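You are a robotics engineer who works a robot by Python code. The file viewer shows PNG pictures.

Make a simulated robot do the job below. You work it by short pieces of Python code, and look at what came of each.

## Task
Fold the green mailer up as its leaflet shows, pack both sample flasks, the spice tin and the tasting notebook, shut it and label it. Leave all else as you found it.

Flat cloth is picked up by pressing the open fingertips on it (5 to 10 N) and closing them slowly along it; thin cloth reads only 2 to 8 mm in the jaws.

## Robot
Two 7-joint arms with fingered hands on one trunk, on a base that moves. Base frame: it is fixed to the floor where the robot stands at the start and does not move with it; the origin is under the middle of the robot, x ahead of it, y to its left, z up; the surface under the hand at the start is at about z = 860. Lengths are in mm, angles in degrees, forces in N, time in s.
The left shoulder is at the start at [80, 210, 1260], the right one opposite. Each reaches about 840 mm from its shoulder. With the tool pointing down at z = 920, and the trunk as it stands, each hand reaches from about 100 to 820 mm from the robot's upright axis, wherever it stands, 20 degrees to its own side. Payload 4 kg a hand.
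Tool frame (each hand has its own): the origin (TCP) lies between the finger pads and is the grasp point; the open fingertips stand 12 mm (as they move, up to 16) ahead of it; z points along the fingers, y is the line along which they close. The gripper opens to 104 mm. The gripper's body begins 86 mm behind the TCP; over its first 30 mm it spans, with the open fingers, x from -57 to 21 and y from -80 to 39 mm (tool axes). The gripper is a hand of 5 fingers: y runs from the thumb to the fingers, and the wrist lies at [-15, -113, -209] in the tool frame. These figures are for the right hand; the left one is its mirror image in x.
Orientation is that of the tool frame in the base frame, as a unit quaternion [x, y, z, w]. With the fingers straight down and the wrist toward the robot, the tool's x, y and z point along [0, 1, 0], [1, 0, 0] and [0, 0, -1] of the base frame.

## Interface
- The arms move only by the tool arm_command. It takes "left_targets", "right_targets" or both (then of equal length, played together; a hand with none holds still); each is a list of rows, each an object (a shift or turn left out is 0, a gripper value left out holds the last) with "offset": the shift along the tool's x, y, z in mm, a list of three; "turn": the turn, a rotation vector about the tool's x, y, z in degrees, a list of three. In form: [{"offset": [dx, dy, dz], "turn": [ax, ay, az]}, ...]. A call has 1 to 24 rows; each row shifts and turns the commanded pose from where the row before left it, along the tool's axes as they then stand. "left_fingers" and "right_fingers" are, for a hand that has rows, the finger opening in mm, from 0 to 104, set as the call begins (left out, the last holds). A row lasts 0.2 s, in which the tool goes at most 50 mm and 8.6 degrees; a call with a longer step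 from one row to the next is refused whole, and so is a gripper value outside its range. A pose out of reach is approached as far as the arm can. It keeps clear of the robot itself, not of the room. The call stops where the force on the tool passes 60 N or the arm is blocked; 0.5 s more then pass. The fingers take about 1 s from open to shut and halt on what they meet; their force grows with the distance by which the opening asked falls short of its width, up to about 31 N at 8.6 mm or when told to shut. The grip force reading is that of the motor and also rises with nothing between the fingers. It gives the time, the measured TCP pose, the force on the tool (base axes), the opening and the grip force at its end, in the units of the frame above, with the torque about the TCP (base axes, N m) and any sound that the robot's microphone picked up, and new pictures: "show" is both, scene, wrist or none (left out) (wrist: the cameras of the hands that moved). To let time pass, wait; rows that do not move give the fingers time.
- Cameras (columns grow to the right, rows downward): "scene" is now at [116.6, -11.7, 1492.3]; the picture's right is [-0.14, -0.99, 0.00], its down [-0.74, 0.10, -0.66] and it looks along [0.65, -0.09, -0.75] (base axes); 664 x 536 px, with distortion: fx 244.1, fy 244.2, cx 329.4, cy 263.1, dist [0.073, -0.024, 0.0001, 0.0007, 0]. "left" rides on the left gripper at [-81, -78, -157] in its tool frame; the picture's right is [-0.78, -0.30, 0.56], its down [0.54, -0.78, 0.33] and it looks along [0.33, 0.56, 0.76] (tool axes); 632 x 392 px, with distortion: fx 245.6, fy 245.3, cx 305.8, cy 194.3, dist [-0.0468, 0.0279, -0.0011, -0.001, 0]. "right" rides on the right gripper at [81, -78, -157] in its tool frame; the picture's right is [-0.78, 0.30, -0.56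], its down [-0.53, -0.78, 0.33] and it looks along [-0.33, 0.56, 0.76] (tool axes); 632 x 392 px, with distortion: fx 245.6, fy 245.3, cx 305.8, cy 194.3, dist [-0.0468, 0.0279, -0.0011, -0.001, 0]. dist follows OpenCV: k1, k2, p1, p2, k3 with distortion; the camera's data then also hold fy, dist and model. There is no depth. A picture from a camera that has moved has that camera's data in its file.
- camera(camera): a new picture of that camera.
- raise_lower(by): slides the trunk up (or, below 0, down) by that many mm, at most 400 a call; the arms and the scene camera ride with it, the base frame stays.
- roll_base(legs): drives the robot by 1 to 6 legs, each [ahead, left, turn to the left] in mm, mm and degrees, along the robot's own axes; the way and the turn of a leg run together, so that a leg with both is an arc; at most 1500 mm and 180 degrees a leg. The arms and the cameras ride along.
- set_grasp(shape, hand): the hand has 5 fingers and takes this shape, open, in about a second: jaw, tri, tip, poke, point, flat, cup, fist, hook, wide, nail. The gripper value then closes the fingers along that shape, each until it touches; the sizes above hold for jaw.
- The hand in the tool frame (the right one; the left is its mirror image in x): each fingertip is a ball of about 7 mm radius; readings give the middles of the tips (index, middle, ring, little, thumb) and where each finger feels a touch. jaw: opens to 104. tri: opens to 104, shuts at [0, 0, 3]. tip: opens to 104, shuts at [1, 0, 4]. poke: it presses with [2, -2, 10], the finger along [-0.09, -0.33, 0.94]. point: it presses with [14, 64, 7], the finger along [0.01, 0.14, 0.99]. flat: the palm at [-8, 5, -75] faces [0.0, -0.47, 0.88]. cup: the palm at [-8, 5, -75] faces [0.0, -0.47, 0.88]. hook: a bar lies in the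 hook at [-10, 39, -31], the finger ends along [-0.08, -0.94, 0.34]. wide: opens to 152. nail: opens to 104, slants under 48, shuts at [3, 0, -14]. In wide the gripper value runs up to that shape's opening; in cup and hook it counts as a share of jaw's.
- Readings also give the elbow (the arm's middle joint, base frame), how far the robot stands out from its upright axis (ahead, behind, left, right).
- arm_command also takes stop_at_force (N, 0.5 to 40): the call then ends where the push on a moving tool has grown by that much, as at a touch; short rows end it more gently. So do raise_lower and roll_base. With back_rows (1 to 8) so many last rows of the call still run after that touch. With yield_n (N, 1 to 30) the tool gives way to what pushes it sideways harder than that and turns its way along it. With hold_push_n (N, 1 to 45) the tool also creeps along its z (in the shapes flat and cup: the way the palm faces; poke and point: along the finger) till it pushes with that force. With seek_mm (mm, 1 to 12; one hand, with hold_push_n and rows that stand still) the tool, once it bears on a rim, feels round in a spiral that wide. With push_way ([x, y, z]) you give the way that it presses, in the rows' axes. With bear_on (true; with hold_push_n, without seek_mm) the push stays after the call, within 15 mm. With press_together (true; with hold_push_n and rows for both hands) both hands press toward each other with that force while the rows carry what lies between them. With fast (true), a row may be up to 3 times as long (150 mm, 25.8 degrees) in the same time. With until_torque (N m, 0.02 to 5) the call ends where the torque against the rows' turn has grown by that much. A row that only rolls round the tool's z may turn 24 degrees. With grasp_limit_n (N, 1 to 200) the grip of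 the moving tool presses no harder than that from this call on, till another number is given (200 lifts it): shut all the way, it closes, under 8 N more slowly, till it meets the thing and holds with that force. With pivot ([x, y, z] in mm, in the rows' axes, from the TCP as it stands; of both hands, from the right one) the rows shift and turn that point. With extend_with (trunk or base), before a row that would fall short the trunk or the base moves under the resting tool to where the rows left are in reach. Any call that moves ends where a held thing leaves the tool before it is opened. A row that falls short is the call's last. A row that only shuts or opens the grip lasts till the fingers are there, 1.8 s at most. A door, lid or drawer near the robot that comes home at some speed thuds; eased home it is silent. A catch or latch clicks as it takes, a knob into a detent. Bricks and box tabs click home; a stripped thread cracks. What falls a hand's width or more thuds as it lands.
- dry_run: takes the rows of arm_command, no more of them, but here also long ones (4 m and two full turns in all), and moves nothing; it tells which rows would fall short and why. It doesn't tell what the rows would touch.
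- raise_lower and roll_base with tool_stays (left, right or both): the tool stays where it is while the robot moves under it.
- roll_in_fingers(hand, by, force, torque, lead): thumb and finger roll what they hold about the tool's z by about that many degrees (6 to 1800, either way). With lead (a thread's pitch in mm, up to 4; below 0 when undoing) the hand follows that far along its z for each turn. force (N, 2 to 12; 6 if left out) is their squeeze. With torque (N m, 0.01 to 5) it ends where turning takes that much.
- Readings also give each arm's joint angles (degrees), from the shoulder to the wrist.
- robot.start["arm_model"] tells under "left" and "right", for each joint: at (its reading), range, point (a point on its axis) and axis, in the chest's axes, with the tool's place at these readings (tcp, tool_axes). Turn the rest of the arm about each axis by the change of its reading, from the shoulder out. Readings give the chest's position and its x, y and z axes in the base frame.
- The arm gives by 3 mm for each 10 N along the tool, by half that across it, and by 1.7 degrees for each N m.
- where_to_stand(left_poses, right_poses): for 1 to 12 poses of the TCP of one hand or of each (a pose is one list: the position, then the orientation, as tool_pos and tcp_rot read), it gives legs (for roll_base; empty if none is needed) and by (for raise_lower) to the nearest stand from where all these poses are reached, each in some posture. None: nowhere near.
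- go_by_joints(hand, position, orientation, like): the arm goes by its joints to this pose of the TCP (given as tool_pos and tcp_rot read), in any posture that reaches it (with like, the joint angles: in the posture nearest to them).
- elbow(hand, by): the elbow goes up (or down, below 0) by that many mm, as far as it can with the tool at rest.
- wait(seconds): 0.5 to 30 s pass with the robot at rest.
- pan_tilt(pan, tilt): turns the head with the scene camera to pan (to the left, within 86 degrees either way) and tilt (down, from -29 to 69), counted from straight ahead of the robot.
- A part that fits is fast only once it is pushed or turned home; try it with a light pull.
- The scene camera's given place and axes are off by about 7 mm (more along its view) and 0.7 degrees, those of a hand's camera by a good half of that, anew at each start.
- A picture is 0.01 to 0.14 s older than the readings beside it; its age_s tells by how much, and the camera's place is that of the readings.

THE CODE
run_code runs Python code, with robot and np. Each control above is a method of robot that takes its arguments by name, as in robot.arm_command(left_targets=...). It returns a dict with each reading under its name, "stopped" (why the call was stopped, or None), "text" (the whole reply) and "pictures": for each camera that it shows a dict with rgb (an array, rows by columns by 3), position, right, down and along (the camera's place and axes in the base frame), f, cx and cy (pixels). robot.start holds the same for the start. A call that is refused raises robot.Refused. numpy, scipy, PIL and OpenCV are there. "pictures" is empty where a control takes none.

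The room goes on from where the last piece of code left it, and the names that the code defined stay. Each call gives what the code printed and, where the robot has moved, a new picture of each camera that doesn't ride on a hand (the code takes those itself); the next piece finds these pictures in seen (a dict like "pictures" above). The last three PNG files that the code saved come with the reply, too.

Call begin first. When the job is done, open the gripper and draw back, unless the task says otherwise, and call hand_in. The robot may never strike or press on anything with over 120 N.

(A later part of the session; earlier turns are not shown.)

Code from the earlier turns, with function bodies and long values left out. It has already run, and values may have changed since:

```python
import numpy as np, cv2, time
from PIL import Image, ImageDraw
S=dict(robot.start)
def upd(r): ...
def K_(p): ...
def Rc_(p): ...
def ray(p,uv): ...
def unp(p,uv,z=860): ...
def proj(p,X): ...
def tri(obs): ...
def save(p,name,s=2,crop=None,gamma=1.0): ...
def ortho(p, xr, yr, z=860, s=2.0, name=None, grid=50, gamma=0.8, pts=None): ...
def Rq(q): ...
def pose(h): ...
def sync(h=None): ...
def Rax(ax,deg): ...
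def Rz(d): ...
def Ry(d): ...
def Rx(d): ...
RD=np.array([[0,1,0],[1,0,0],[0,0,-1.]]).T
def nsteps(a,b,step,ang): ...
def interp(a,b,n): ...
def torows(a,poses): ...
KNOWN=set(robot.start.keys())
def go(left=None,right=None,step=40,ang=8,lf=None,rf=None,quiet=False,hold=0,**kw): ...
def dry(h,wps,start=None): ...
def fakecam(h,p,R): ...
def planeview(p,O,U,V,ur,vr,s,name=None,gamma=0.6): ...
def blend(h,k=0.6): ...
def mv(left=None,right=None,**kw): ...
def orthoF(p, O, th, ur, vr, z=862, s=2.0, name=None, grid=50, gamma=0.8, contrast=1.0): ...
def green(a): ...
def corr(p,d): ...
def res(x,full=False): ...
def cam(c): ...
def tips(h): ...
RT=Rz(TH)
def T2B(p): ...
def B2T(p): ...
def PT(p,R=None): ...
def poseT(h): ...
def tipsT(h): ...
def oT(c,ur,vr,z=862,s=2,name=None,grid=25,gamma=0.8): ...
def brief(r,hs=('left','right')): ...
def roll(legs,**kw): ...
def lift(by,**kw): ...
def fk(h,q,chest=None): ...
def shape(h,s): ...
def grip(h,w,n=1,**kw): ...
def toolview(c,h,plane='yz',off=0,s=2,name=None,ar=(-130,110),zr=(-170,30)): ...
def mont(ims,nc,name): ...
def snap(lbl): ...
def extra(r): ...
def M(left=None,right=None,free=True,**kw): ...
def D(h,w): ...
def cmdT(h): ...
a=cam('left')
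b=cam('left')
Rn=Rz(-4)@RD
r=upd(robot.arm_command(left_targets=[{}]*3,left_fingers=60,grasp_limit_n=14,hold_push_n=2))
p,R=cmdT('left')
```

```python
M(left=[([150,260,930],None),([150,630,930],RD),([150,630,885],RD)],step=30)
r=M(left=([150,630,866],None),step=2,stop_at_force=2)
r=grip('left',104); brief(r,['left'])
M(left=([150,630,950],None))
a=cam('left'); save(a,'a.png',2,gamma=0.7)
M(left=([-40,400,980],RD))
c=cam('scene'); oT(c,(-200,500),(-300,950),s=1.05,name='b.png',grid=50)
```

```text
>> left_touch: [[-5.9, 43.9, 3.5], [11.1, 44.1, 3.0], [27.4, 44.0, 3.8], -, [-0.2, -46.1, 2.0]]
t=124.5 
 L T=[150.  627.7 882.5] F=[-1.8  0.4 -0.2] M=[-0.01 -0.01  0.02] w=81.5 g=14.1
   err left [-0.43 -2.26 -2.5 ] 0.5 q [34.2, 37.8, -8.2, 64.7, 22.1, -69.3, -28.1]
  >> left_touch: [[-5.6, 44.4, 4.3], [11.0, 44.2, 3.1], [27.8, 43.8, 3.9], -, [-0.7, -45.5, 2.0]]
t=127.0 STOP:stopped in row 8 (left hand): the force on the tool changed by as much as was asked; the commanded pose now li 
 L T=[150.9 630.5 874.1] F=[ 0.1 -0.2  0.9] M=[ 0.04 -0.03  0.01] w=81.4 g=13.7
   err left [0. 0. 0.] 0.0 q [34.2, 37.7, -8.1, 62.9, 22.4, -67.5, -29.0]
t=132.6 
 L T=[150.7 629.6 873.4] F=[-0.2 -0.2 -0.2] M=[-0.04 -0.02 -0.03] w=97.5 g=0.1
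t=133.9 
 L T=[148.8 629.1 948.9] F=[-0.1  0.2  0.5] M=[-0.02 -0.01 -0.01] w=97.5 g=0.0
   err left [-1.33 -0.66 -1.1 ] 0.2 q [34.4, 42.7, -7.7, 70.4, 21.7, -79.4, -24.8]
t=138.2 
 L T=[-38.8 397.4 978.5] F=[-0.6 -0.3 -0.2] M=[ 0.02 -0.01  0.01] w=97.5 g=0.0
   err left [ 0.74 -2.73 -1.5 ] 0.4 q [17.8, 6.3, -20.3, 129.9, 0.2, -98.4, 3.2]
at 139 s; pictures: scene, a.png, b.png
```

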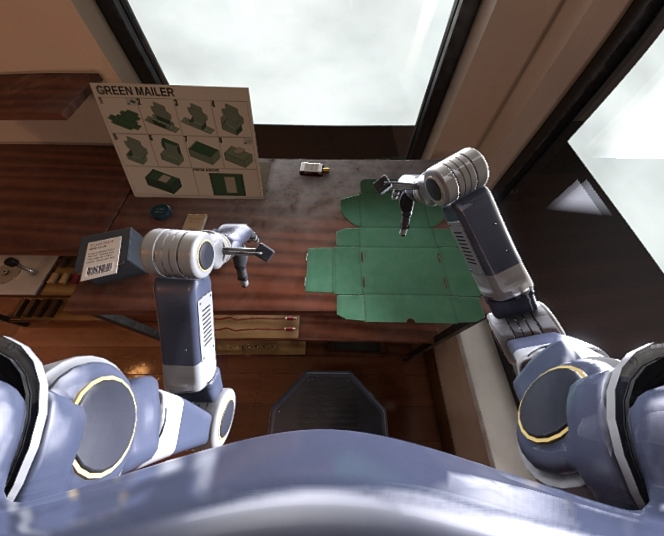

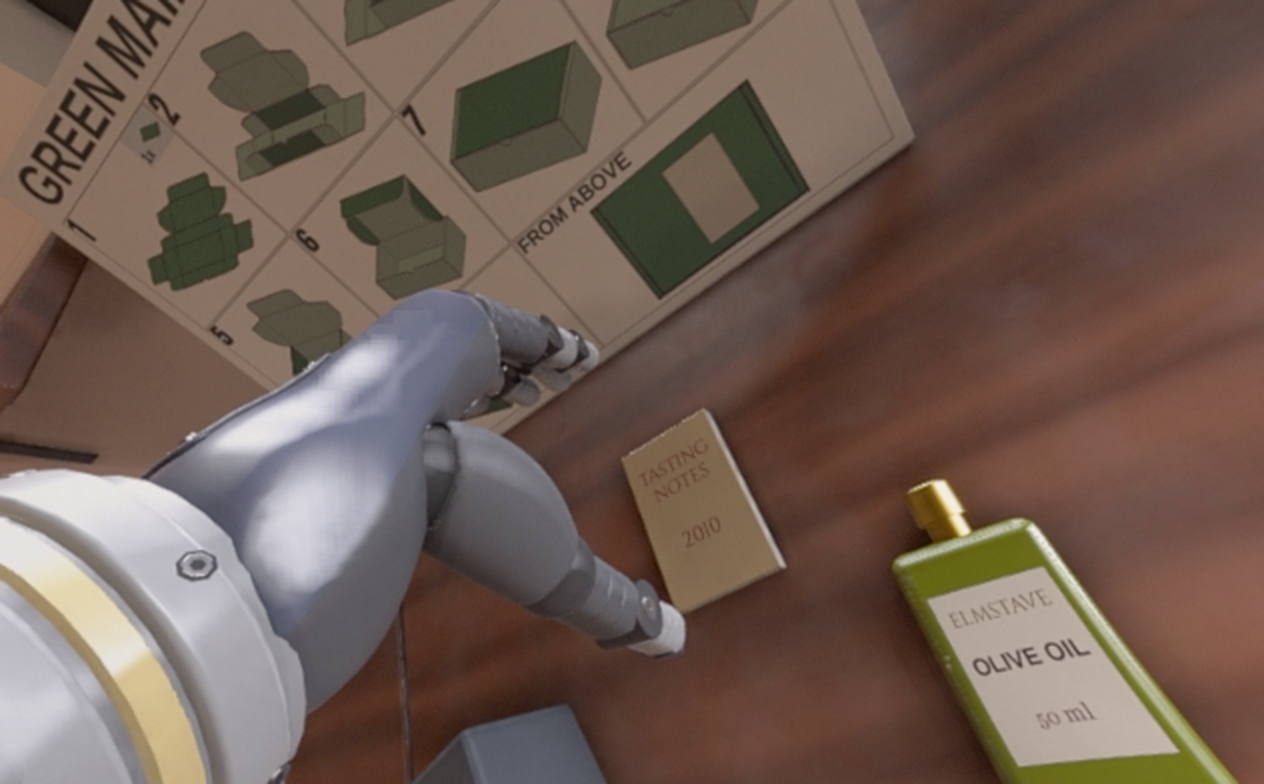

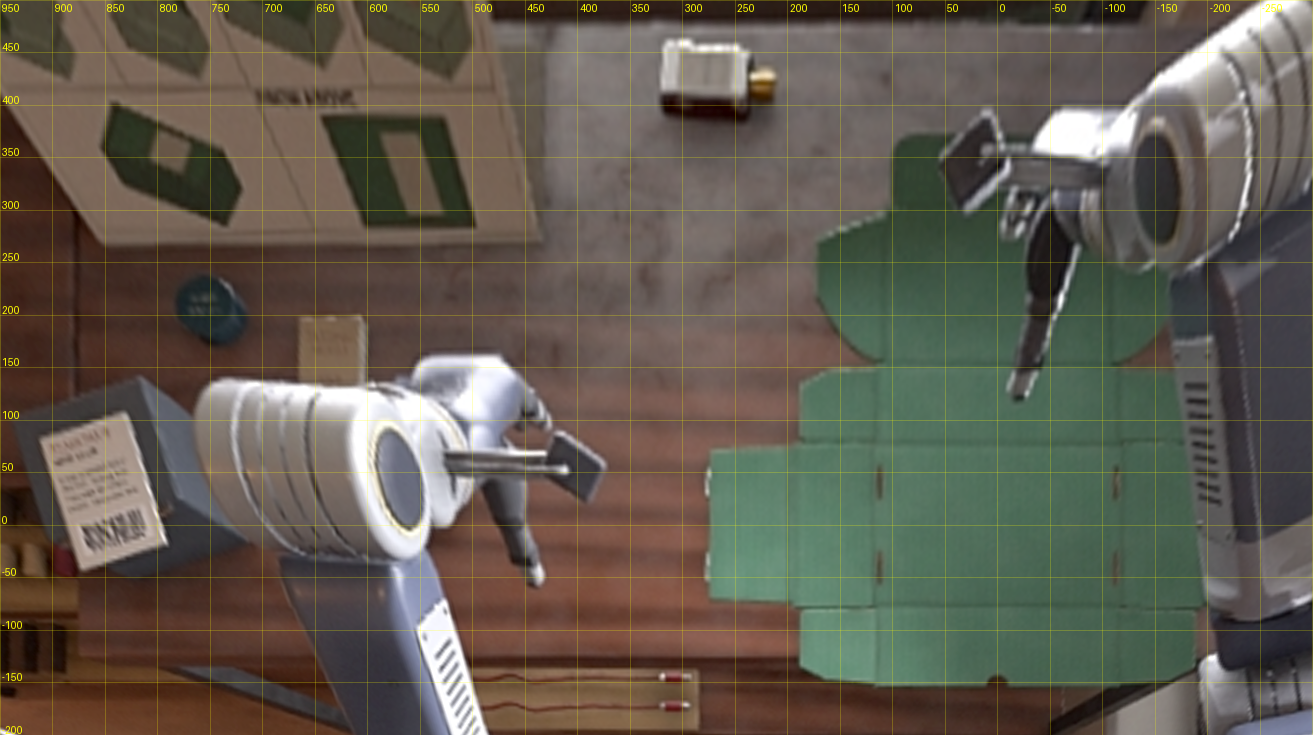

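```python
M(left=([0,520,990],RD),right=[([60,0,930],RD),([60,0,885],RD)],rf=104)
r=M(right=([60,0,868],RD),step=2,stop_at_force=3)
r=M(right=([25,60,cmdT('right')[0][2]],None),step=10,hold_push_n=6,free=False)
c=cam('scene'); oT(c,(-250,500),(-300,600),s=1.3,name='b.png',grid=50)
```

```text
t=143.0 
 L T=[ -0.2 520.  989.8] F=[-0.4  0.4 -0.1] M=[ 0.02  0.   -0.01] w=97.5 g=0.0 
 R T=[ 60.9   1.  883.2] F=[1.  0.6 0.3] M=[-0.    0.02 -0.04] w=93.9 g=0.1
   err left [-0.15  0.07 -0.2 ] 0.4 q [31.5, 18.9, -7.2, 117.1, 16.6, -100.5, -15.2]
   err right [ 1.02  0.84 -1.8 ] 0.2 q [56.4, 21.5, -66.6, 101.3, 11.2, -73.0, 15.2]
t=145.6 STOP:stopped in row 8 (right hand): the force on the tool changed by as much as was asked; the commanded pose now l 
 R T=[ 59.    0.4 873.5] F=[-0.5 -0.6  0.4] M=[ 0.02 -0.01 -0.02] w=93.9 g=0.1
   err right [0. 0. 0.] 0.0 q [57.5, 19.4, -67.0, 100.6, 9.6, -71.2, 14.5]
  >> right_touch: [-, [-8.5, 61.9, 11.1], -, -, -]
t=147.9 
 R T=[ 26.3  57.4 872.9] F=[ 2.1 -3.1  6. ] M=[-0.08 -0.47 -0.12] w=93.9 g=0.1
   err right [0. 0. 0.] 0.0 q [55.9, 8.8, -71.4, 106.4, -3.5, -72.4, 18.5]
at 149 s; pictures: scene, b.png
```

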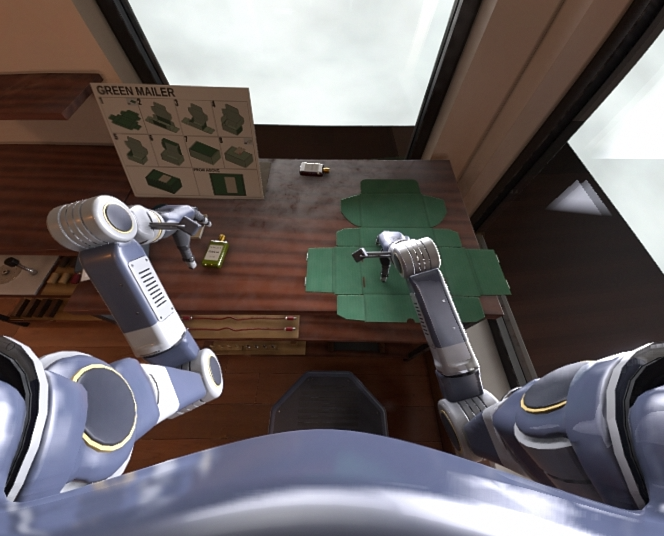

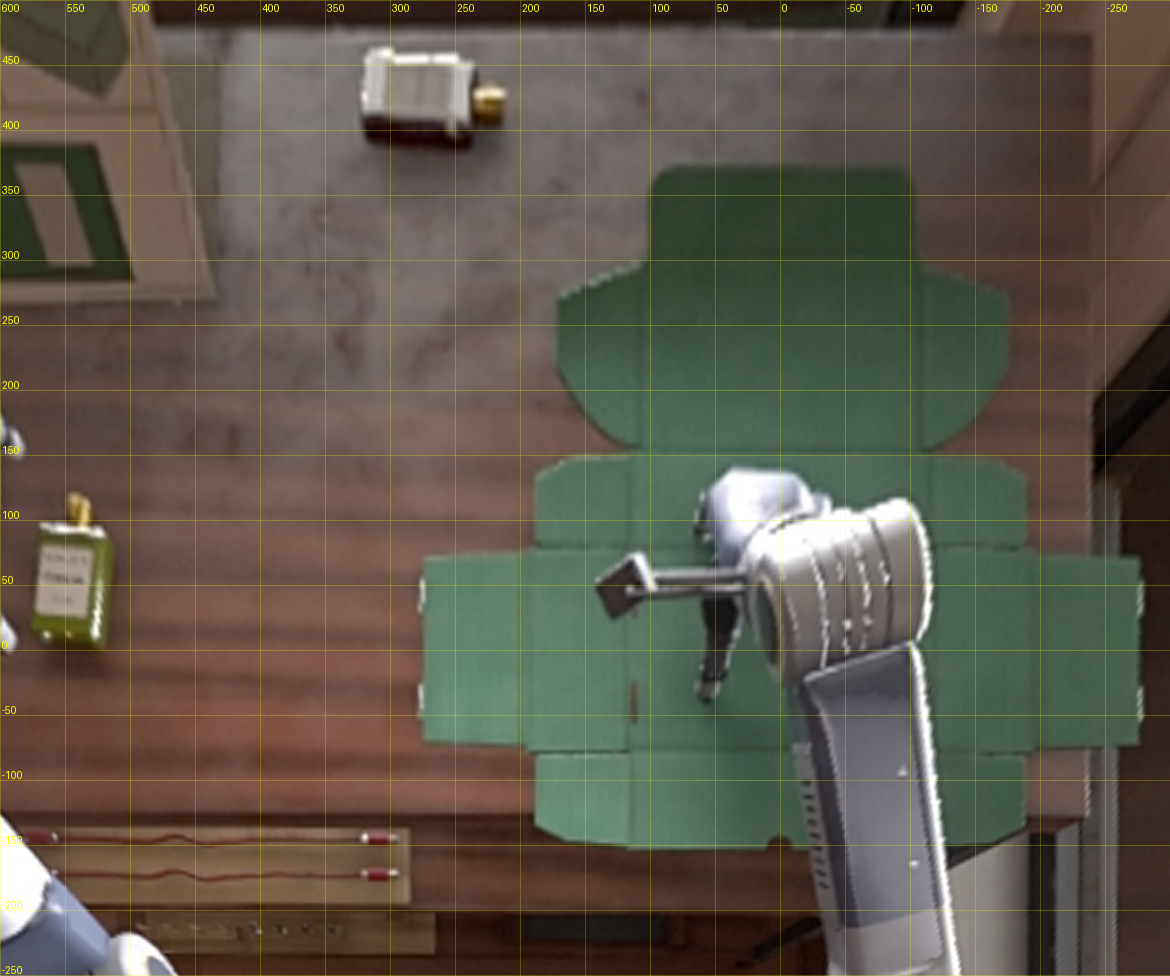

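```python
M(right=([-40,10,930],RD))
shape('right','flat')
Rf=Ry(-8)@RD
tipf=np.array([-11,101.6,-16.6])
def at(tip,p,R): return (np.array(p,float)-R@np.array(tip,float),R)
M(right=at(tipf,[50,-10,885],Rf))
r=M(right=at(tipf,[50,-10,860],Rf),step=2,stop_at_force=3); print(tipsT('right'))
p,R=cmdT('right')
r=M(right=(p+[-20,40,0],None),step=8,hold_push_n=5,push_way=list(R.T@np.array([0,0,-1.])),free=False)
c=cam('scene'); oT(c,(-250,500),(-300,600),s=1.3,name='b.png',grid=50)
```

```text
t=152.1 
 R T=[-40.3   8.2 927.7] F=[0.6 0.3 0.5] M=[-0.    0.02  0.02] w=93.9 g=0.0
   err right [-0.62 -1.69 -2.3 ] 1.1 q [67.9, -5.4, -63.3, 124.7, -0.7, -86.3, -6.8]
t=154.8 
 R T=[-50.4   1.9 851.6] F=[ 0.1 -0.5 -0.5] M=[0.02 0.02 0.01] w=0.1 g=0.0
   err right [-1.91  1.23 -2.82] 0.8 q [59.9, -28.2, -37.6, 117.7, 6.0, -55.8, -33.6]
  >> right_touch: [-, [-11.1, 105.8, -14.2], -, -, -]
t=159.3 STOP:stopped in row 12 (right hand): the force on the tool changed by as much as was asked; the commanded pose now  
 R T=[-47.9   3.7 832.2] F=[1.7 0.1 4. ] M=[-0.05 -0.21  0.01] w=0.1 g=0.0
   err right [0. 0. 0.] 0.0 q [33.0, -23.5, -20.1, 114.2, 6.2, -48.1, -20.2]
[[ 43.53  15.93 871.17]
 [ 55.11  -7.48 867.78]
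 [ 46.43 -29.07 871.37]
 [ 22.28 -50.45 879.72]
 [  1.75  45.46 886.38]]
  >> right_touch: [-, [-8.6, 102.3, -10.6], -, -, -] | the right forearm leant on something, up to 61 N | hardest press of base, trunk or arm so far: 60 N | stops so far: 1
t=161.8 STOP:stopped in row 6 (right hand): the arm was blocked (forearm on the robot's body); the commanded pose is now th 
 R T=[-60.8  36.4 835.6] F=[ 0.  -0.8  1.2] M=[-0.04 -0.14 -0.05] w=0.1 g=0.0
   err right [0. 0. 0.] 0.0 q [32.7, -29.5, -26.4, 116.1, -3.8, -43.1, -13.6]
at 163 s; hardest press of base, trunk or arm so far: 60 N; pictures: scene, b.png
```

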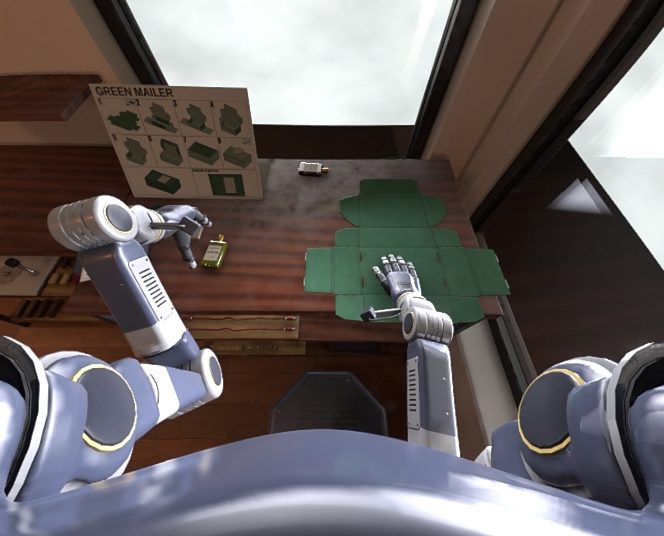

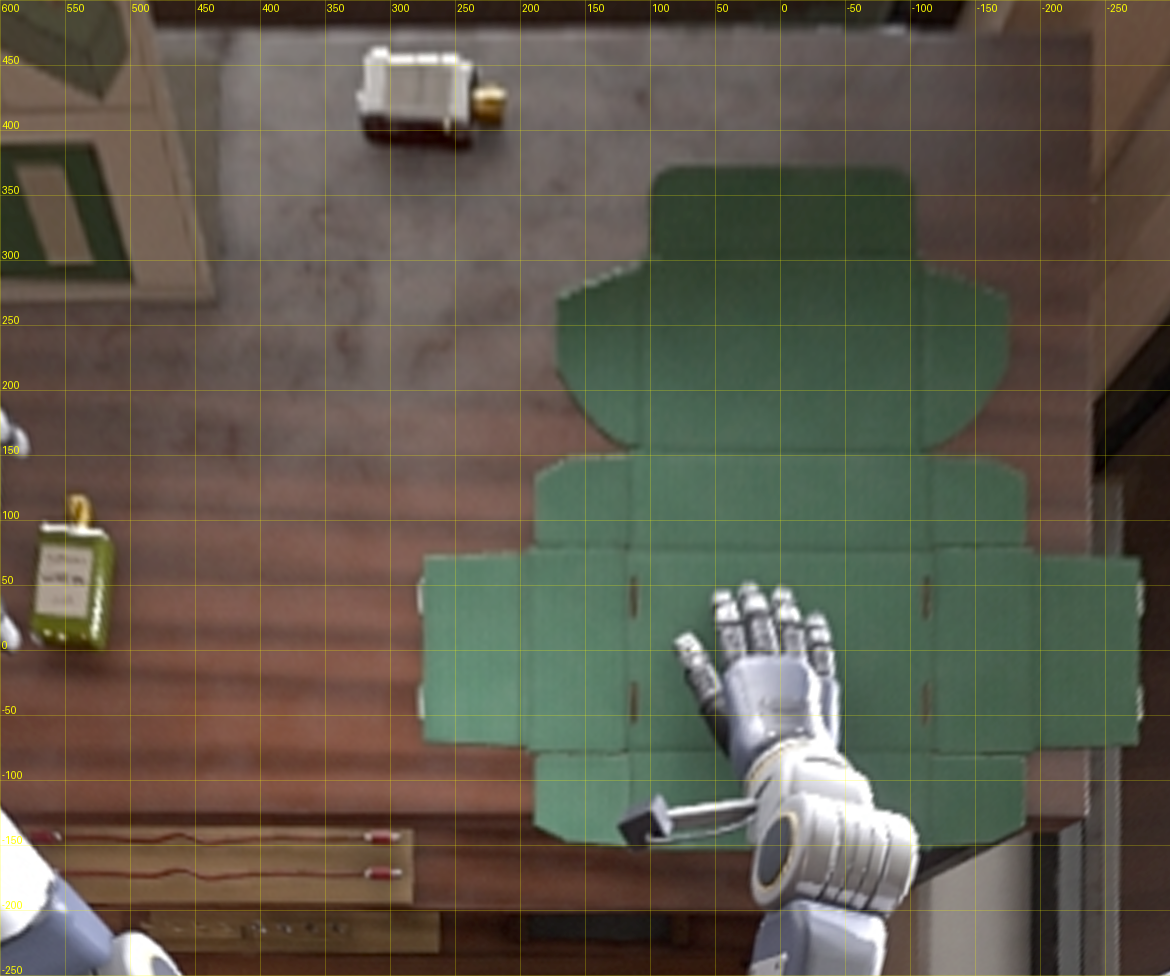

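```python
print(B2T(S['right_elbow']),S['right_joint angles'])
p,R=cmdT('right')
M(right=[(p+[15,-25,15],None),(p+[80,-40,110],RD)],step=20)
print(B2T(S['right_elbow']),S['right_joint angles'])
r=roll([[-140,0,0]])
print(B2T(S['right_elbow']),B2T(S['left_elbow']))
```

```text
[-503.71   75.63 1009.4 ] [32.7, -29.5, -26.4, 116.1, -3.8, -43.1, -13.6]
  >> the right forearm leant on something, up to 57 N | hardest press of base, trunk or arm so far: 60 N | stops so far: 1
t=167.1 
 R T=[ 20.2  -0.4 944.2] F=[-0.2 -0.1  0.4] M=[ 0.01  0.02 -0.01] w=0.1 g=0.1
   err right [ 1.62  2.93 -1.4 ] 0.5 q [31.1, 12.8, -31.2, 115.0, 5.5, -89.2, 3.5]
[-325.85  -38.09  965.4 ] [31.1, 12.8, -31.2, 115.0, 5.5, -89.2, 3.5]
  >> hardest press of base, trunk or arm so far: 60 N | stops so far: 1
base T [-586.78  210.76    0.  ] 0.0 None [574.0, 270.0, 374.0, 298.0]
[-464.44  -36.35  962.8 ] [-436.3   462.94  970.2 ]
at 169 s; hardest press of base, trunk or arm so far: 60 N; pictures: scene
```

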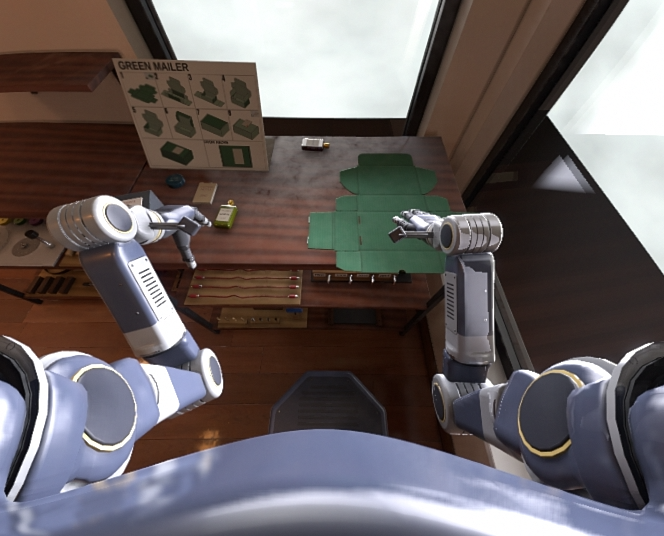

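```python
def elb(h):
    x,y,hd=S['robot x, y, heading']; return Rz(-hd)@(np.array(S[h+'_elbow'])-[x,y,0])
def extra(r):
    L=[l for l in r['text'].split('\n') if l.split(':')[0] not in KNOWN and 'joints allow' not in l and not l.startswith('stopped in row') and 'mean force' not in l and 'mean torque' not in l and l!='hardest press of base, trunk or arm so far: 60 N' and l!='stops so far: 1']
    if L: print('  >>',' | '.join(L))
def brief(r,hs=('left','right')):
    out=[f"t={r.get('time_s')}"]
    if r.get('stopped'): out.append('STOP:'+str(r['stopped'])[:110])
    for h in hs:
        if h+'_tool_pos' in r:
            F=r.get(h+'_mean force',r[h+'_wrist_force'])
            out.append(f"\n {h[0].upper()} T={np.round(B2T(r[h+'_tool_pos']),1)} F={np.round(np.array(F)@RT,2)} M={np.round(np.array(r[h+'_torque'])@RT,2)} w={r[h+'_width']} g={r[h+'_grasp_force']} el={np.round(elb(h))}")
    print(' '.join(out))
shape('right','jaw'); grip('right',40,grasp_limit_n=200)
wp=[([-170,30,930],Ry(-45)@RD),([-200,45,861],Ry(-90)@RD)]
D('right',wp+[([-143,45,861],Ry(-90)@RD),([-76,45,928],RD)])
M(right=wp)
M(right=([-175,45,861],None))
a=cam('right'); save(a,'a.png',2,gamma=0.7)
```

```text
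right ['every row is in reach']
t=178.3 
 R T=[-196.6   45.2  859.5] F=[0.57 0.21 0.  ] M=[-0.    0.02  0.  ] w=39.1 g=0.0 el=[  -6. -246.  976.]
   err right [ 3.41 -0.42 -1.5 ] 0.5 q [-21.5, -14.6, 1.7, 51.5, 15.7, 91.5, -11.3]
t=179.6 
 R T=[-174.    45.6  859.1] F=[0.34 0.37 0.3 ] M=[-0.    0.02  0.03] w=39.1 g=0.0 el=[   6. -240.  971.]
   err right [ 1.14  0.38 -1.9 ] 0.2 q [-21.3, -11.7, 4.0, 50.4, 14.0, 89.1, -10.0]
at 181 s; hardest press of base, trunk or arm so far: 60 N; pictures: scene, a.png
```

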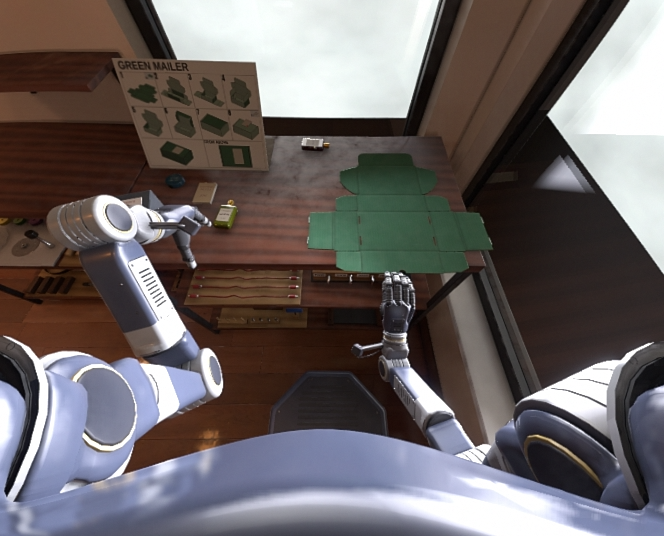

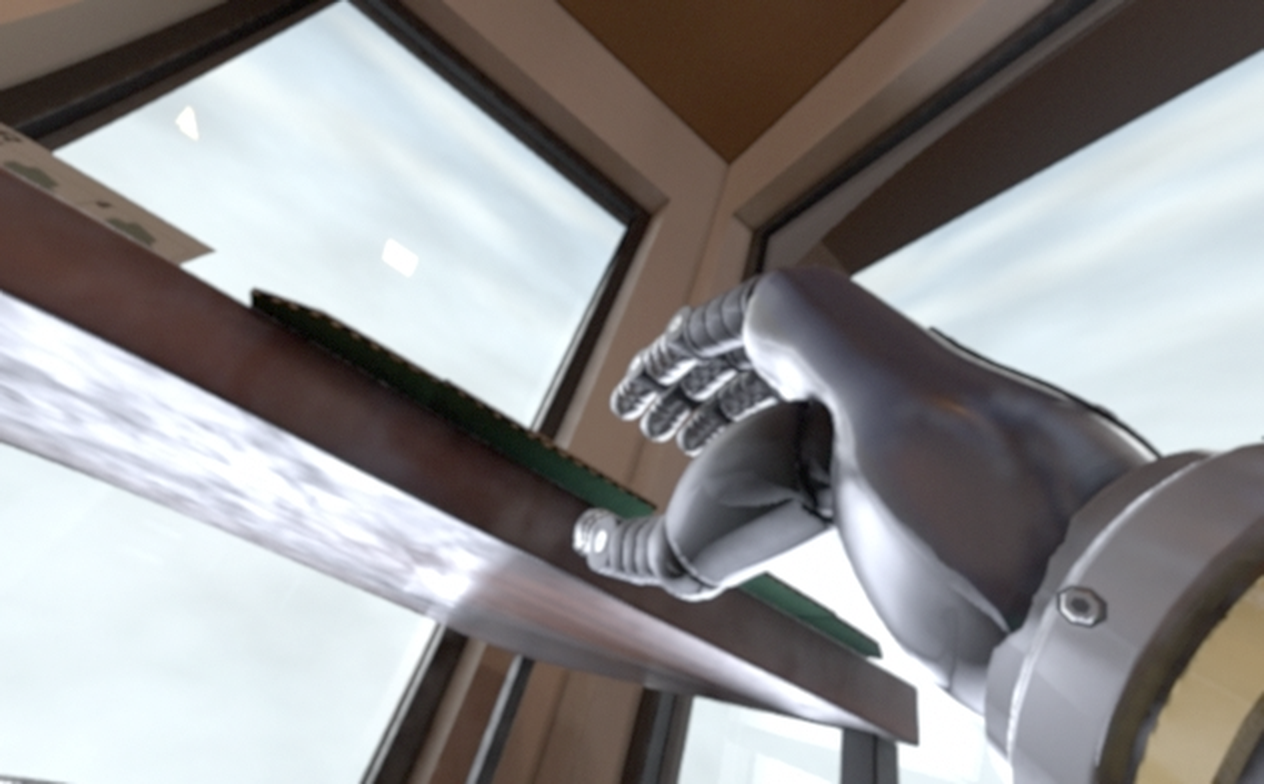

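```python
r=M(right=([-141,45,862],None),step=5,stop_at_force=3)
r=grip('right',0,n=3,grasp_limit_n=20); brief(r,['right']); print(tipsT('right'))
r=M(right=([-151,95,863],None),step=8,free=False,hold=2)
c=cam('scene'); oT(c,(-250,500),(-300,600),s=1.3,name='b.png',grid=50)
```

```text
t=184.5 
 R T=[-138.5   44.5  860.5] F=[-0.5   0.52  0.  ] M=[-0.03  0.01 -0.01] w=39.1 g=0.0 el=[  30. -228.  966.]
   err right [ 2.32 -0.97 -1.5 ] 0.1 q [-20.7, -6.8, 6.8, 47.4, 11.3, 86.7, -8.3]
  >> right_touch: [[8.2, -0.7, 4.2], [-11.1, -0.4, 4.2], [-28.6, 0.2, 1.1], -, [1.8, -2.9, 2.5]]
t=187.5 
 R T=[-140.3   45.2  862.9] F=[-0.12 -0.06  0.92] M=[-0.12 -0.03  0.01] w=0.3 g=20.5 el=[  30. -228.  966.]
[[-136.49   52.77  866.76]
 [-137.06   33.98  867.91]
 [-139.25   17.27  867.57]
 [-153.36    2.25  863.58]
 [-137.85   46.94  855.18]]
  >> right_touch: [[8.6, -0.1, 4.5], [-10.5, -0.1, 3.5], [-28.2, -1.0, -0.3], -, [1.0, -2.7, 2.8]]
t=189.8 
 R T=[-151.2   94.8  863.5] F=[0.29 0.03 0.32] M=[-0.15 -0.02 -0.05] w=0.3 g=20.2 el=[  38. -234.  964.]
   err right [-0.25 -0.16  0.5 ] 0.2 q [-24.3, -5.9, -4.3, 47.3, 22.1, 89.1, -18.7]
at 191 s; hardest press of base, trunk or arm so far: 60 N; pictures: scene, b.png
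```

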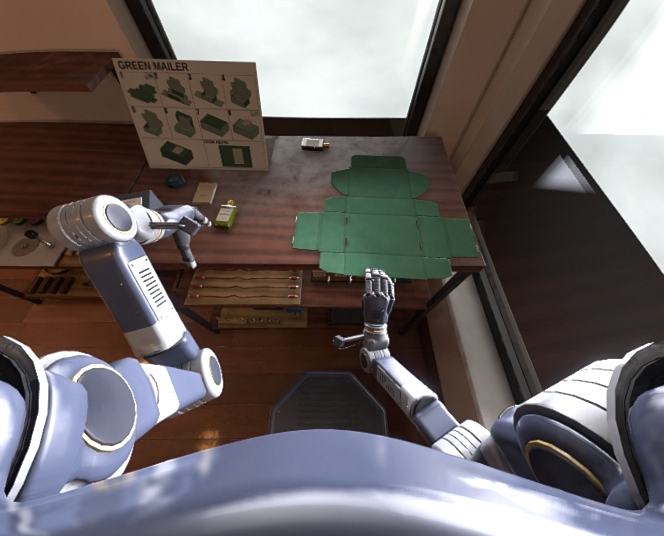

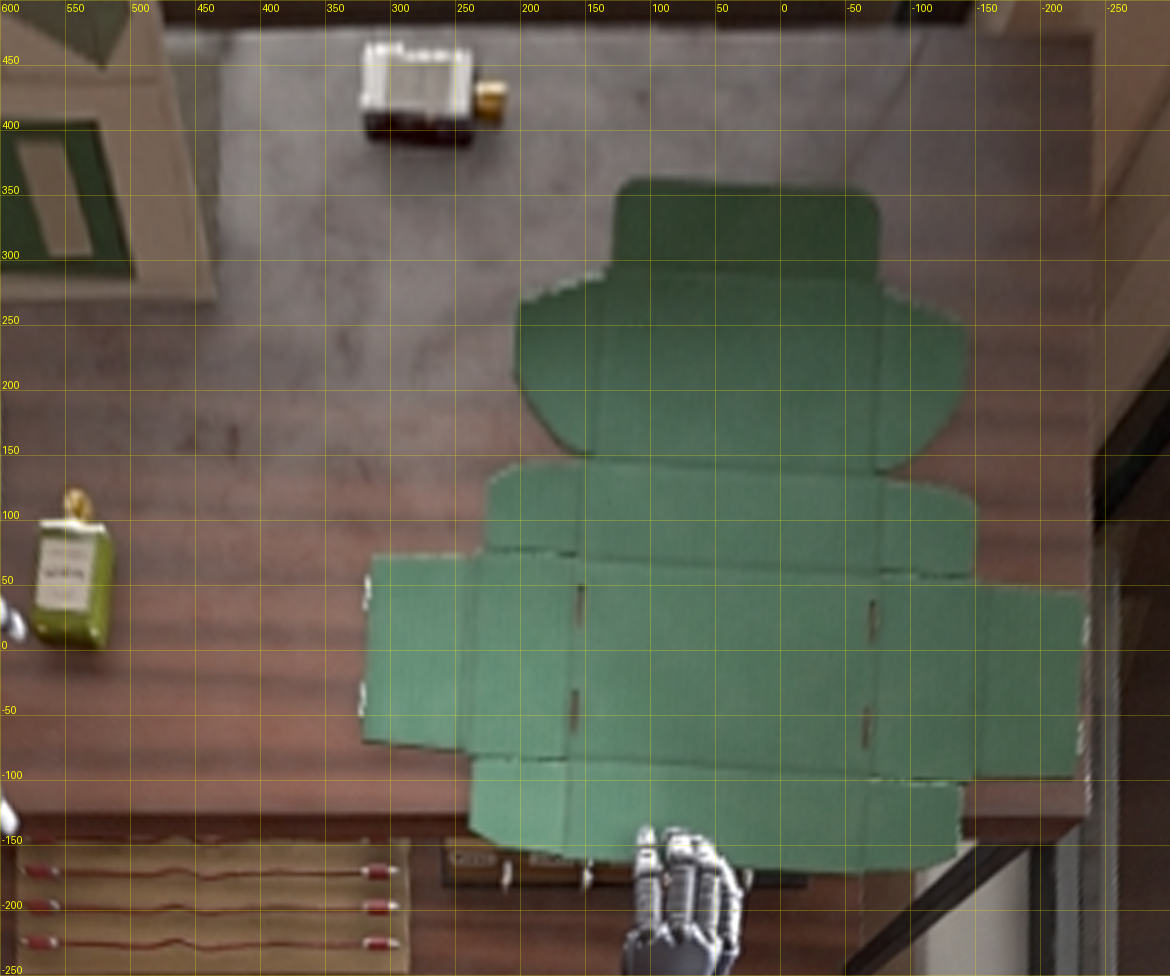

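```python
grip('right',0,n=2,grasp_limit_n=200)
r=M(right=([-165,160,863],Rz(4)@Ry(-90)@RD),step=6,free=False,hold=2)
c=cam('scene'); oT(c,(-250,500),(-300,600),s=1.3,name='b.png',grid=50)
```

```text
>> right_touch: [[6.6, -0.1, 4.3], [-7.2, -0.3, 4.8], [-28.4, -0.7, 0.7], -, [1.0, -2.7, 2.7]]
  >> right_touch: [[4.6, 0.0, 2.9], [-10.9, 0.1, 5.6], [-27.8, -0.2, -1.0], -, [0.4, -3.2, 2.0]]
t=196.9 
 R T=[-164.5  161.   864.7] F=[-0.15 -0.59  0.98] M=[-0.25 -0.04 -0.11] w=0.3 g=30.9 el=[  60. -230.  960.]
   err right [0.65 0.88 1.7 ] 0.5 q [-30.1, -1.6, -14.5, 43.2, 31.1, 93.1, -26.2]
at 198 s; hardest press of base, trunk or arm so far: 60 N; pictures: scene, b.png
```

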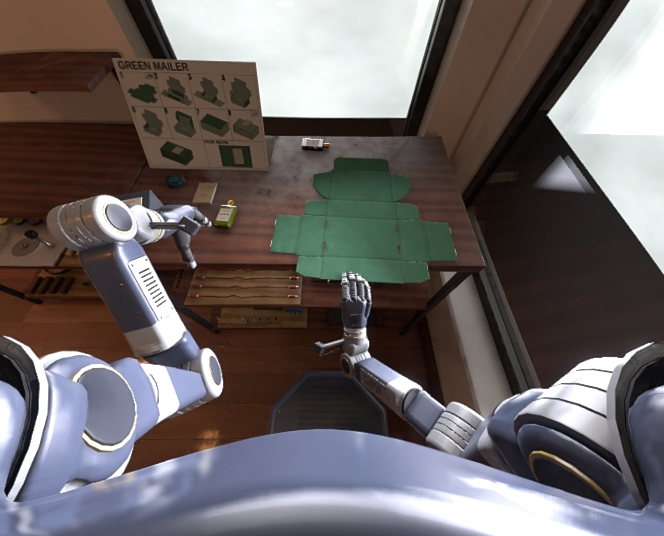

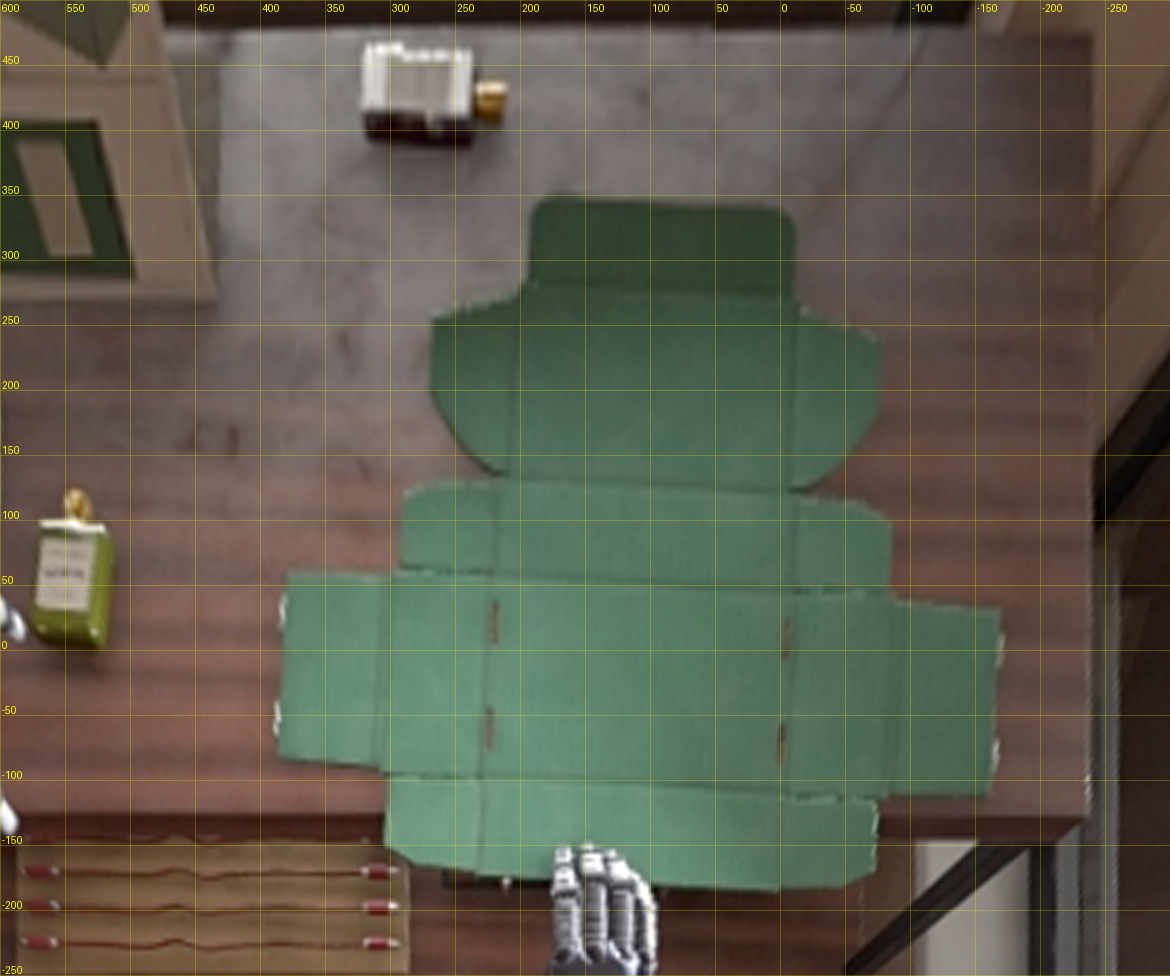

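```python
r=M(right=([-167,228,863],Rz(7)@Ry(-90)@RD),step=6,free=False)
r=M(right=([-167,222,863],Rz(8)@Ry(-90)@RD),step=6,free=False,hold=2)
c=cam('scene'); oT(c,(-250,500),(-300,600),s=1.3,name='b.png',grid=50)
save(cam('right'),'a.png',2,gamma=0.7)
```

```text
>> right_touch: [[4.6, -0.2, 3.6], [-12.3, -0.7, 5.0], [-26.7, -0.4, -1.3], [-47.0, -0.5, -6.4], [-0.9, -3.3, 1.4]]
t=203.1 
 R T=[-166.3  230.3  865.4] F=[ 0.28  0.15 -0.1 ] M=[-0.16 -0.04 -0.02] w=0.3 g=31.3 el=[ 102. -205.  957.]
   err right [1.11 2.17 2.4 ] 0.6 q [-40.1, 7.2, -21.8, 35.3, 43.1, 97.3, -31.9]
  >> right_touch: [[4.4, -0.4, 4.1], [-10.1, 0.0, 4.5], [-27.2, 0.9, -0.4], [-46.3, -1.6, -6.2], [-0.7, -2.6, 1.8]]
t=204.3 
 R T=[-167.1  222.6  864. ] F=[ 0.19 -0.06  0.16] M=[-0.13 -0.03 -0.03] w=0.3 g=30.6 el=[  95. -212.  958.]
   err right [0.01 0.57 1.  ] 0.4 q [-37.8, 5.6, -21.3, 36.6, 40.1, 96.0, -30.4]
at 207 s; hardest press of base, trunk or arm so far: 60 N; pictures: scene, b.png, a.png
```

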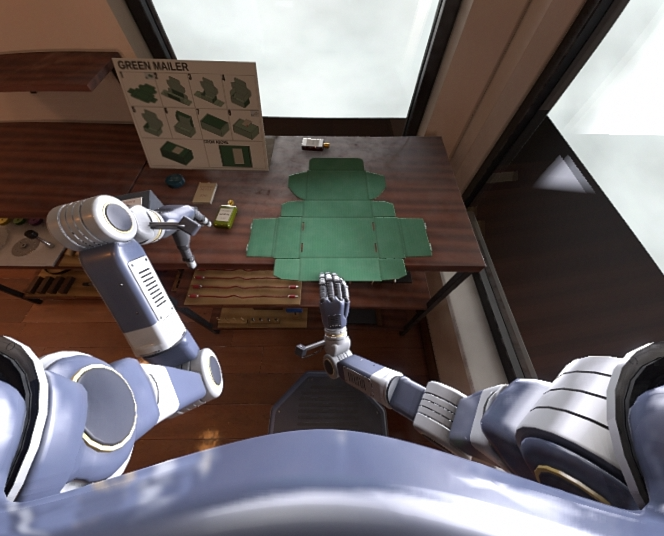

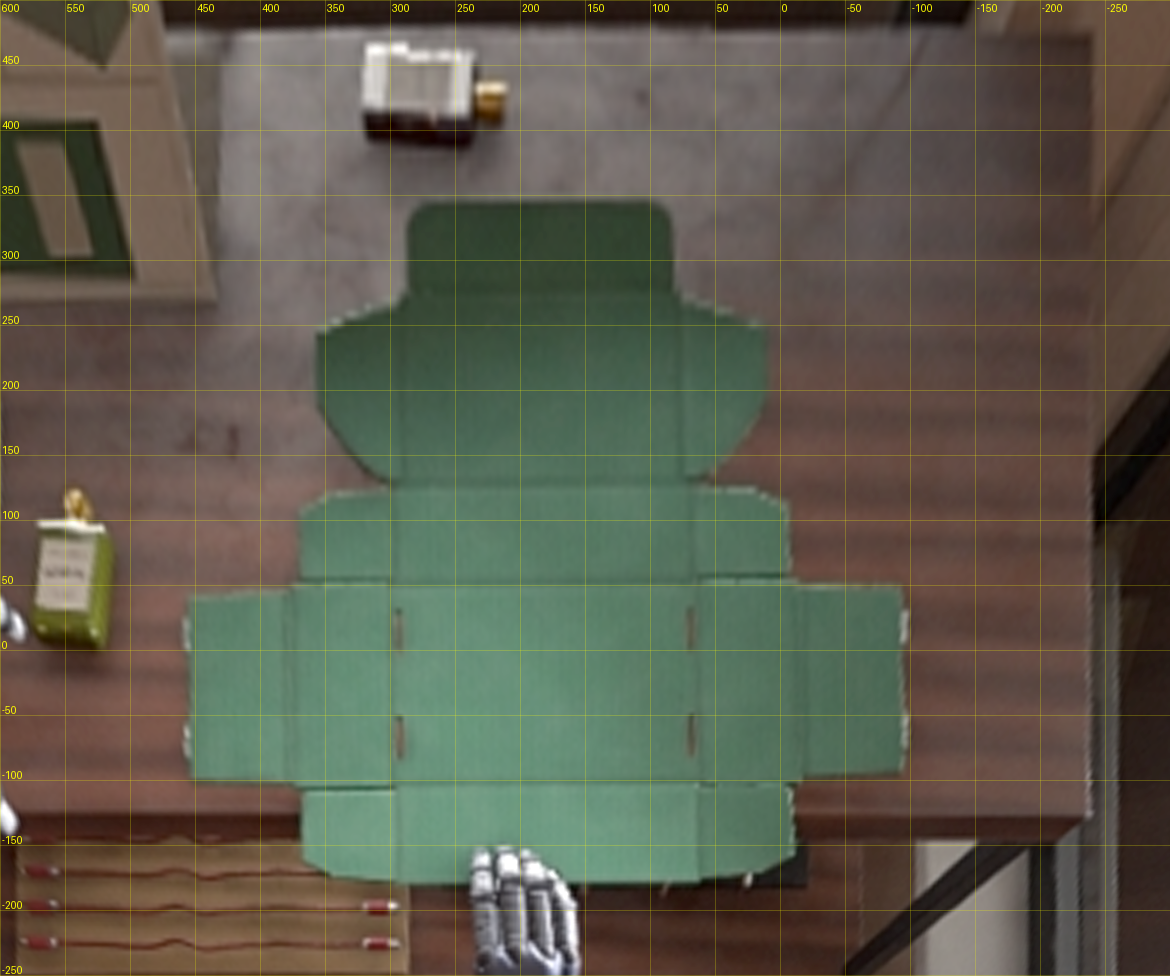

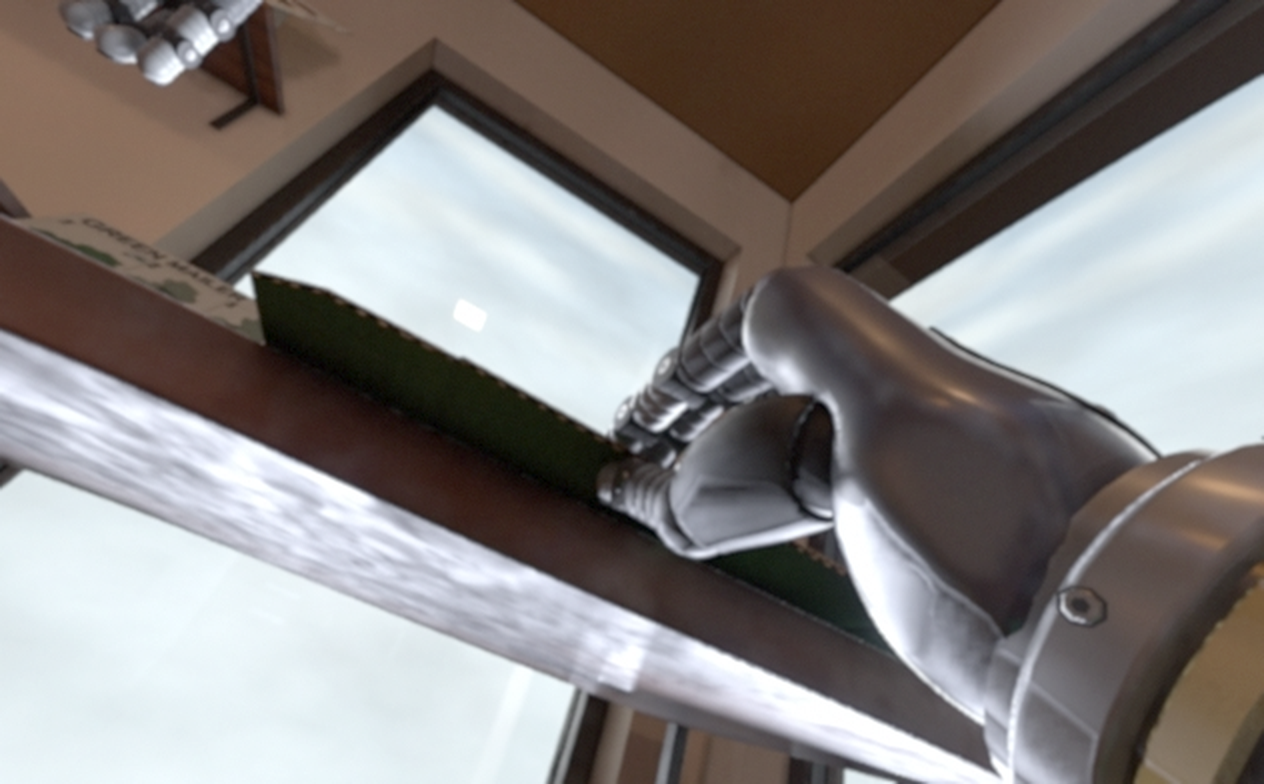

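```python
def H4(R=np.eye(3),t=(0,0,0)):
    A=np.eye(4);A[:3,:3]=R;A[:3,3]=t;return A
def hinge(p,ax,deg):
    R=Rax(ax,deg);p=np.array(p,float);return H4(R,p-R@p)
ZM=861.3
BX=dict(u=-24.5,v=181,yaw=0.5,z=0,pitch=0,roll=0,F=0,B=0,eFL=0,eFR=0,eBL=0,eBR=0,sL=0,sR=0,pL=0,pR=0,iL=0,iR=0,lid=0,dL=0,dR=0,tuck=0)
def panels(b):
    T0=H4(Rz(b['yaw'])@Ry(b['pitch'])@Rx(b['roll']),(b['u'],b['v'],ZM+b['z'])); P={}
    P['base']=(T0,[(-76.5,-118.5),(76.5,-118.5),(76.5,118.5),(-76.5,118.5)])
    TF=T0@hinge((-76.5,0,0),(0,1,0),b['F']); P['F']=(TF,[(-76.5,-115.5),(-76.5,115.5),(-151.5,115.5),(-151.5,10),(-144.5,7),(-141.5,0),(-144.5,-7),(-151.5,-10),(-151.5,-115.5)])
    TB=T0@hinge((76.5,0,0),(0,-1,0),b['B']); P['B']=(TB,[(76.5,-115.5),(76.5,115.5),(152,115.5),(152,-115.5)])
    TL=TB@hinge((152,0,0),(0,-1,0),b['lid']); P['lid']=(TL,[(152,-107),(152,107),(301,107),(301,-107)])
    P['tuck']=(TL@hinge((301,0,0),(0,-1,0),b['tuck']),[(301,-101),(301,101),(350,101),(364,95),(370,81),(370,-81),(364,-95),(350,-101)])
    for s,n in((1,'L'),(-1,'R')):
        ear=[(79.5,115.5),(79.5,183),(83,187.5),(133,187.5),(146,163),(149,115.5)]
        P['eF'+n]=(TF@hinge((0,s*115.5,0),(s,0,0),b['eF'+n]),[(-a,s*c) for a,c in ear])
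        P['eB'+n]=(TB@hinge((0,s*115.5,0),(s,0,0),b['eB'+n]),[(a,s*c) for a,c in ear])
        P['d'+n]=(TL@hinge((0,s*107,0),(s,0,0),b['d'+n]),[(a,s*c) for a,c in [(154,107),(156,118),(164,132),(177,146),(195,159),(217,171),(271,171),(293,107)]])
        Ts=T0@hinge((0,s*118.5,0),(s,0,0),b['s'+n]); P['s'+n]=(Ts,[(-78,s*118.5),(78,s*118.5),(78,s*193.5),(-78,s*193.5)])
        Tp=Ts@hinge((0,s*193.5,0),(s,0,0),b['p'+n]); P['p'+n]=(Tp,[(-74,s*193.5),(74,s*193.5),(74,s*199.5),(-74,s*199.5)])
        P['i'+n]=(Tp@hinge((0,s*199.5,0),(s,0,0),b['i'+n]),[(a,s*c) for a,c in [(-74,199.5),(74,199.5),(71,272.5),(53,272.5),(53,275.5),(28,275.5),(28,272.5),(-28,272.5),(-28,275.5),(-53,275.5),(-53,272.5),(-71,272.5)]])
        for k,(a0,a1) in enumerate([(25,56),(-56,-25)]): P['slot'+n+str(k)]=(T0,[(a0,s*110),(a1,s*110),(a1,s*114),(a0,s*114)])
    return P
def ppt(b,name,xy,n=0):
    A=panels(b)[name][0]; return (A@np.array([xy[0],xy[1],n,1.]))[:3]
def polys(b): return {k:(np.c_[np.array(v),np.zeros(len(v)),np.ones(len(v))]@A.T)[:,:3] for k,(A,v) in panels(b).items()}
def over(c,b=None,name=None,s=3,crop=None,gamma=0.7,pad=25,only=None,col=(255,60,60,170),draw=True):
    b=b or BX; PL=polys(b); segs=[]
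    for k,X in PL.items():
        if only and k not in only: continue
        for i in range(len(X)):
            L=T2B(np.linspace(X[i],X[(i+1)%len(X)],9)); d=(L-c['position'])@Rc_(c).T
            ok=(d[:,2]>15)&(np.hypot(d[:,0],d[:,1])<1.75*d[:,2])
            if ok.sum()>1: segs.append(proj(c,L[ok]))
    Hh,Ww=c['rgb'].shape[:2]
    if crop is None:
        if c['name']=='scene':
            A=np.vstack(segs); crop=(int(max(A[:,0].min()-pad,0)),int(max(A[:,1].min()-pad,0)),int(min(A[:,0].max()+pad,Ww)),int(min(A[:,1].max()+pad,Hh)))
        else: crop=(0,0,Ww,Hh)
    im=Image.fromarray((255*(c['rgb']/255.)**gamma).astype(np.uint8)).crop(crop); im=im.resize((int(im.width*s),int(im.height*s)),Image.LANCZOS)
    d=ImageDraw.Draw(im,'RGBA')
    if draw:
        for uv in segs: d.line([((u+0.5-crop[0])*s,(v+0.5-crop[1])*s) for u,v in uv],fill=col,width=1)
    if name: im.save(name)
    return im
def arc(h,center,axis,deg,n=None,start=None):
    p,R=start or cmdT(h); n=n or max(1,int(np.ceil(abs(deg)/5))); center=np.array(center,float)
    return [(center+Rax(axis,deg*i/n)@(p-center),Rax(axis,deg*i/n)@R) for i in range(1,n+1)]
M(left=([20,470,960],Rz(-60)@Ry(-20)@RD),lf=20)
axF=Rz(0.5)@np.array([0,1,0.]); cF=ppt(BX,'base',(-76.5,0))+[0,0,0.7]
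r=M(right=arc('right',cF,axF,45,12),free=False,hold=3)
BX['F']=45
c=cam('scene'); over(c,name='a.png',s=5); a=cam('left'); over(a,name='b.png',s=2)
```

```text
>> right_touch: [[4.9, 0.0, 4.7], [-9.8, 0.4, 4.7], [-27.9, -0.5, -1.1], [-47.6, -1.5, -5.8], [-0.8, -2.9, 1.9]]
t=211.3 
 L T=[ 26.5 469.1 955.7] F=[ 0.37  0.17 -0.8 ] M=[-0.02  0.01 -0.01] w=20.0 g=0.0 el=[ 265.  310. 1043.]
   err left [ 6.18 -2.1  -4.3 ] 0.3 q [28.1, 47.4, -6.0, 53.1, 60.8, -90.0, -77.6]
  >> right_touch: [[5.2, 0.1, 5.2], [-18.4, 1.2, 10.1], [-27.3, -1.8, 1.0], -, [0.9, -5.5, -0.9]]
t=214.7 
 R T=[-146.7  224.2  910.4] F=[-0.2   0.03  0.56] M=[-0.2  -0.34  0.1 ] w=0.3 g=31.6 el=[   7. -253.  972.]
   err right [0.79 1.96 1.28] 0.8 q [-23.2, -12.9, -24.8, 98.3, 91.0, 41.2, -87.3]
at 215 s; hardest press of base, trunk or arm so far: 60 N; pictures: scene, a.png, b.png
```

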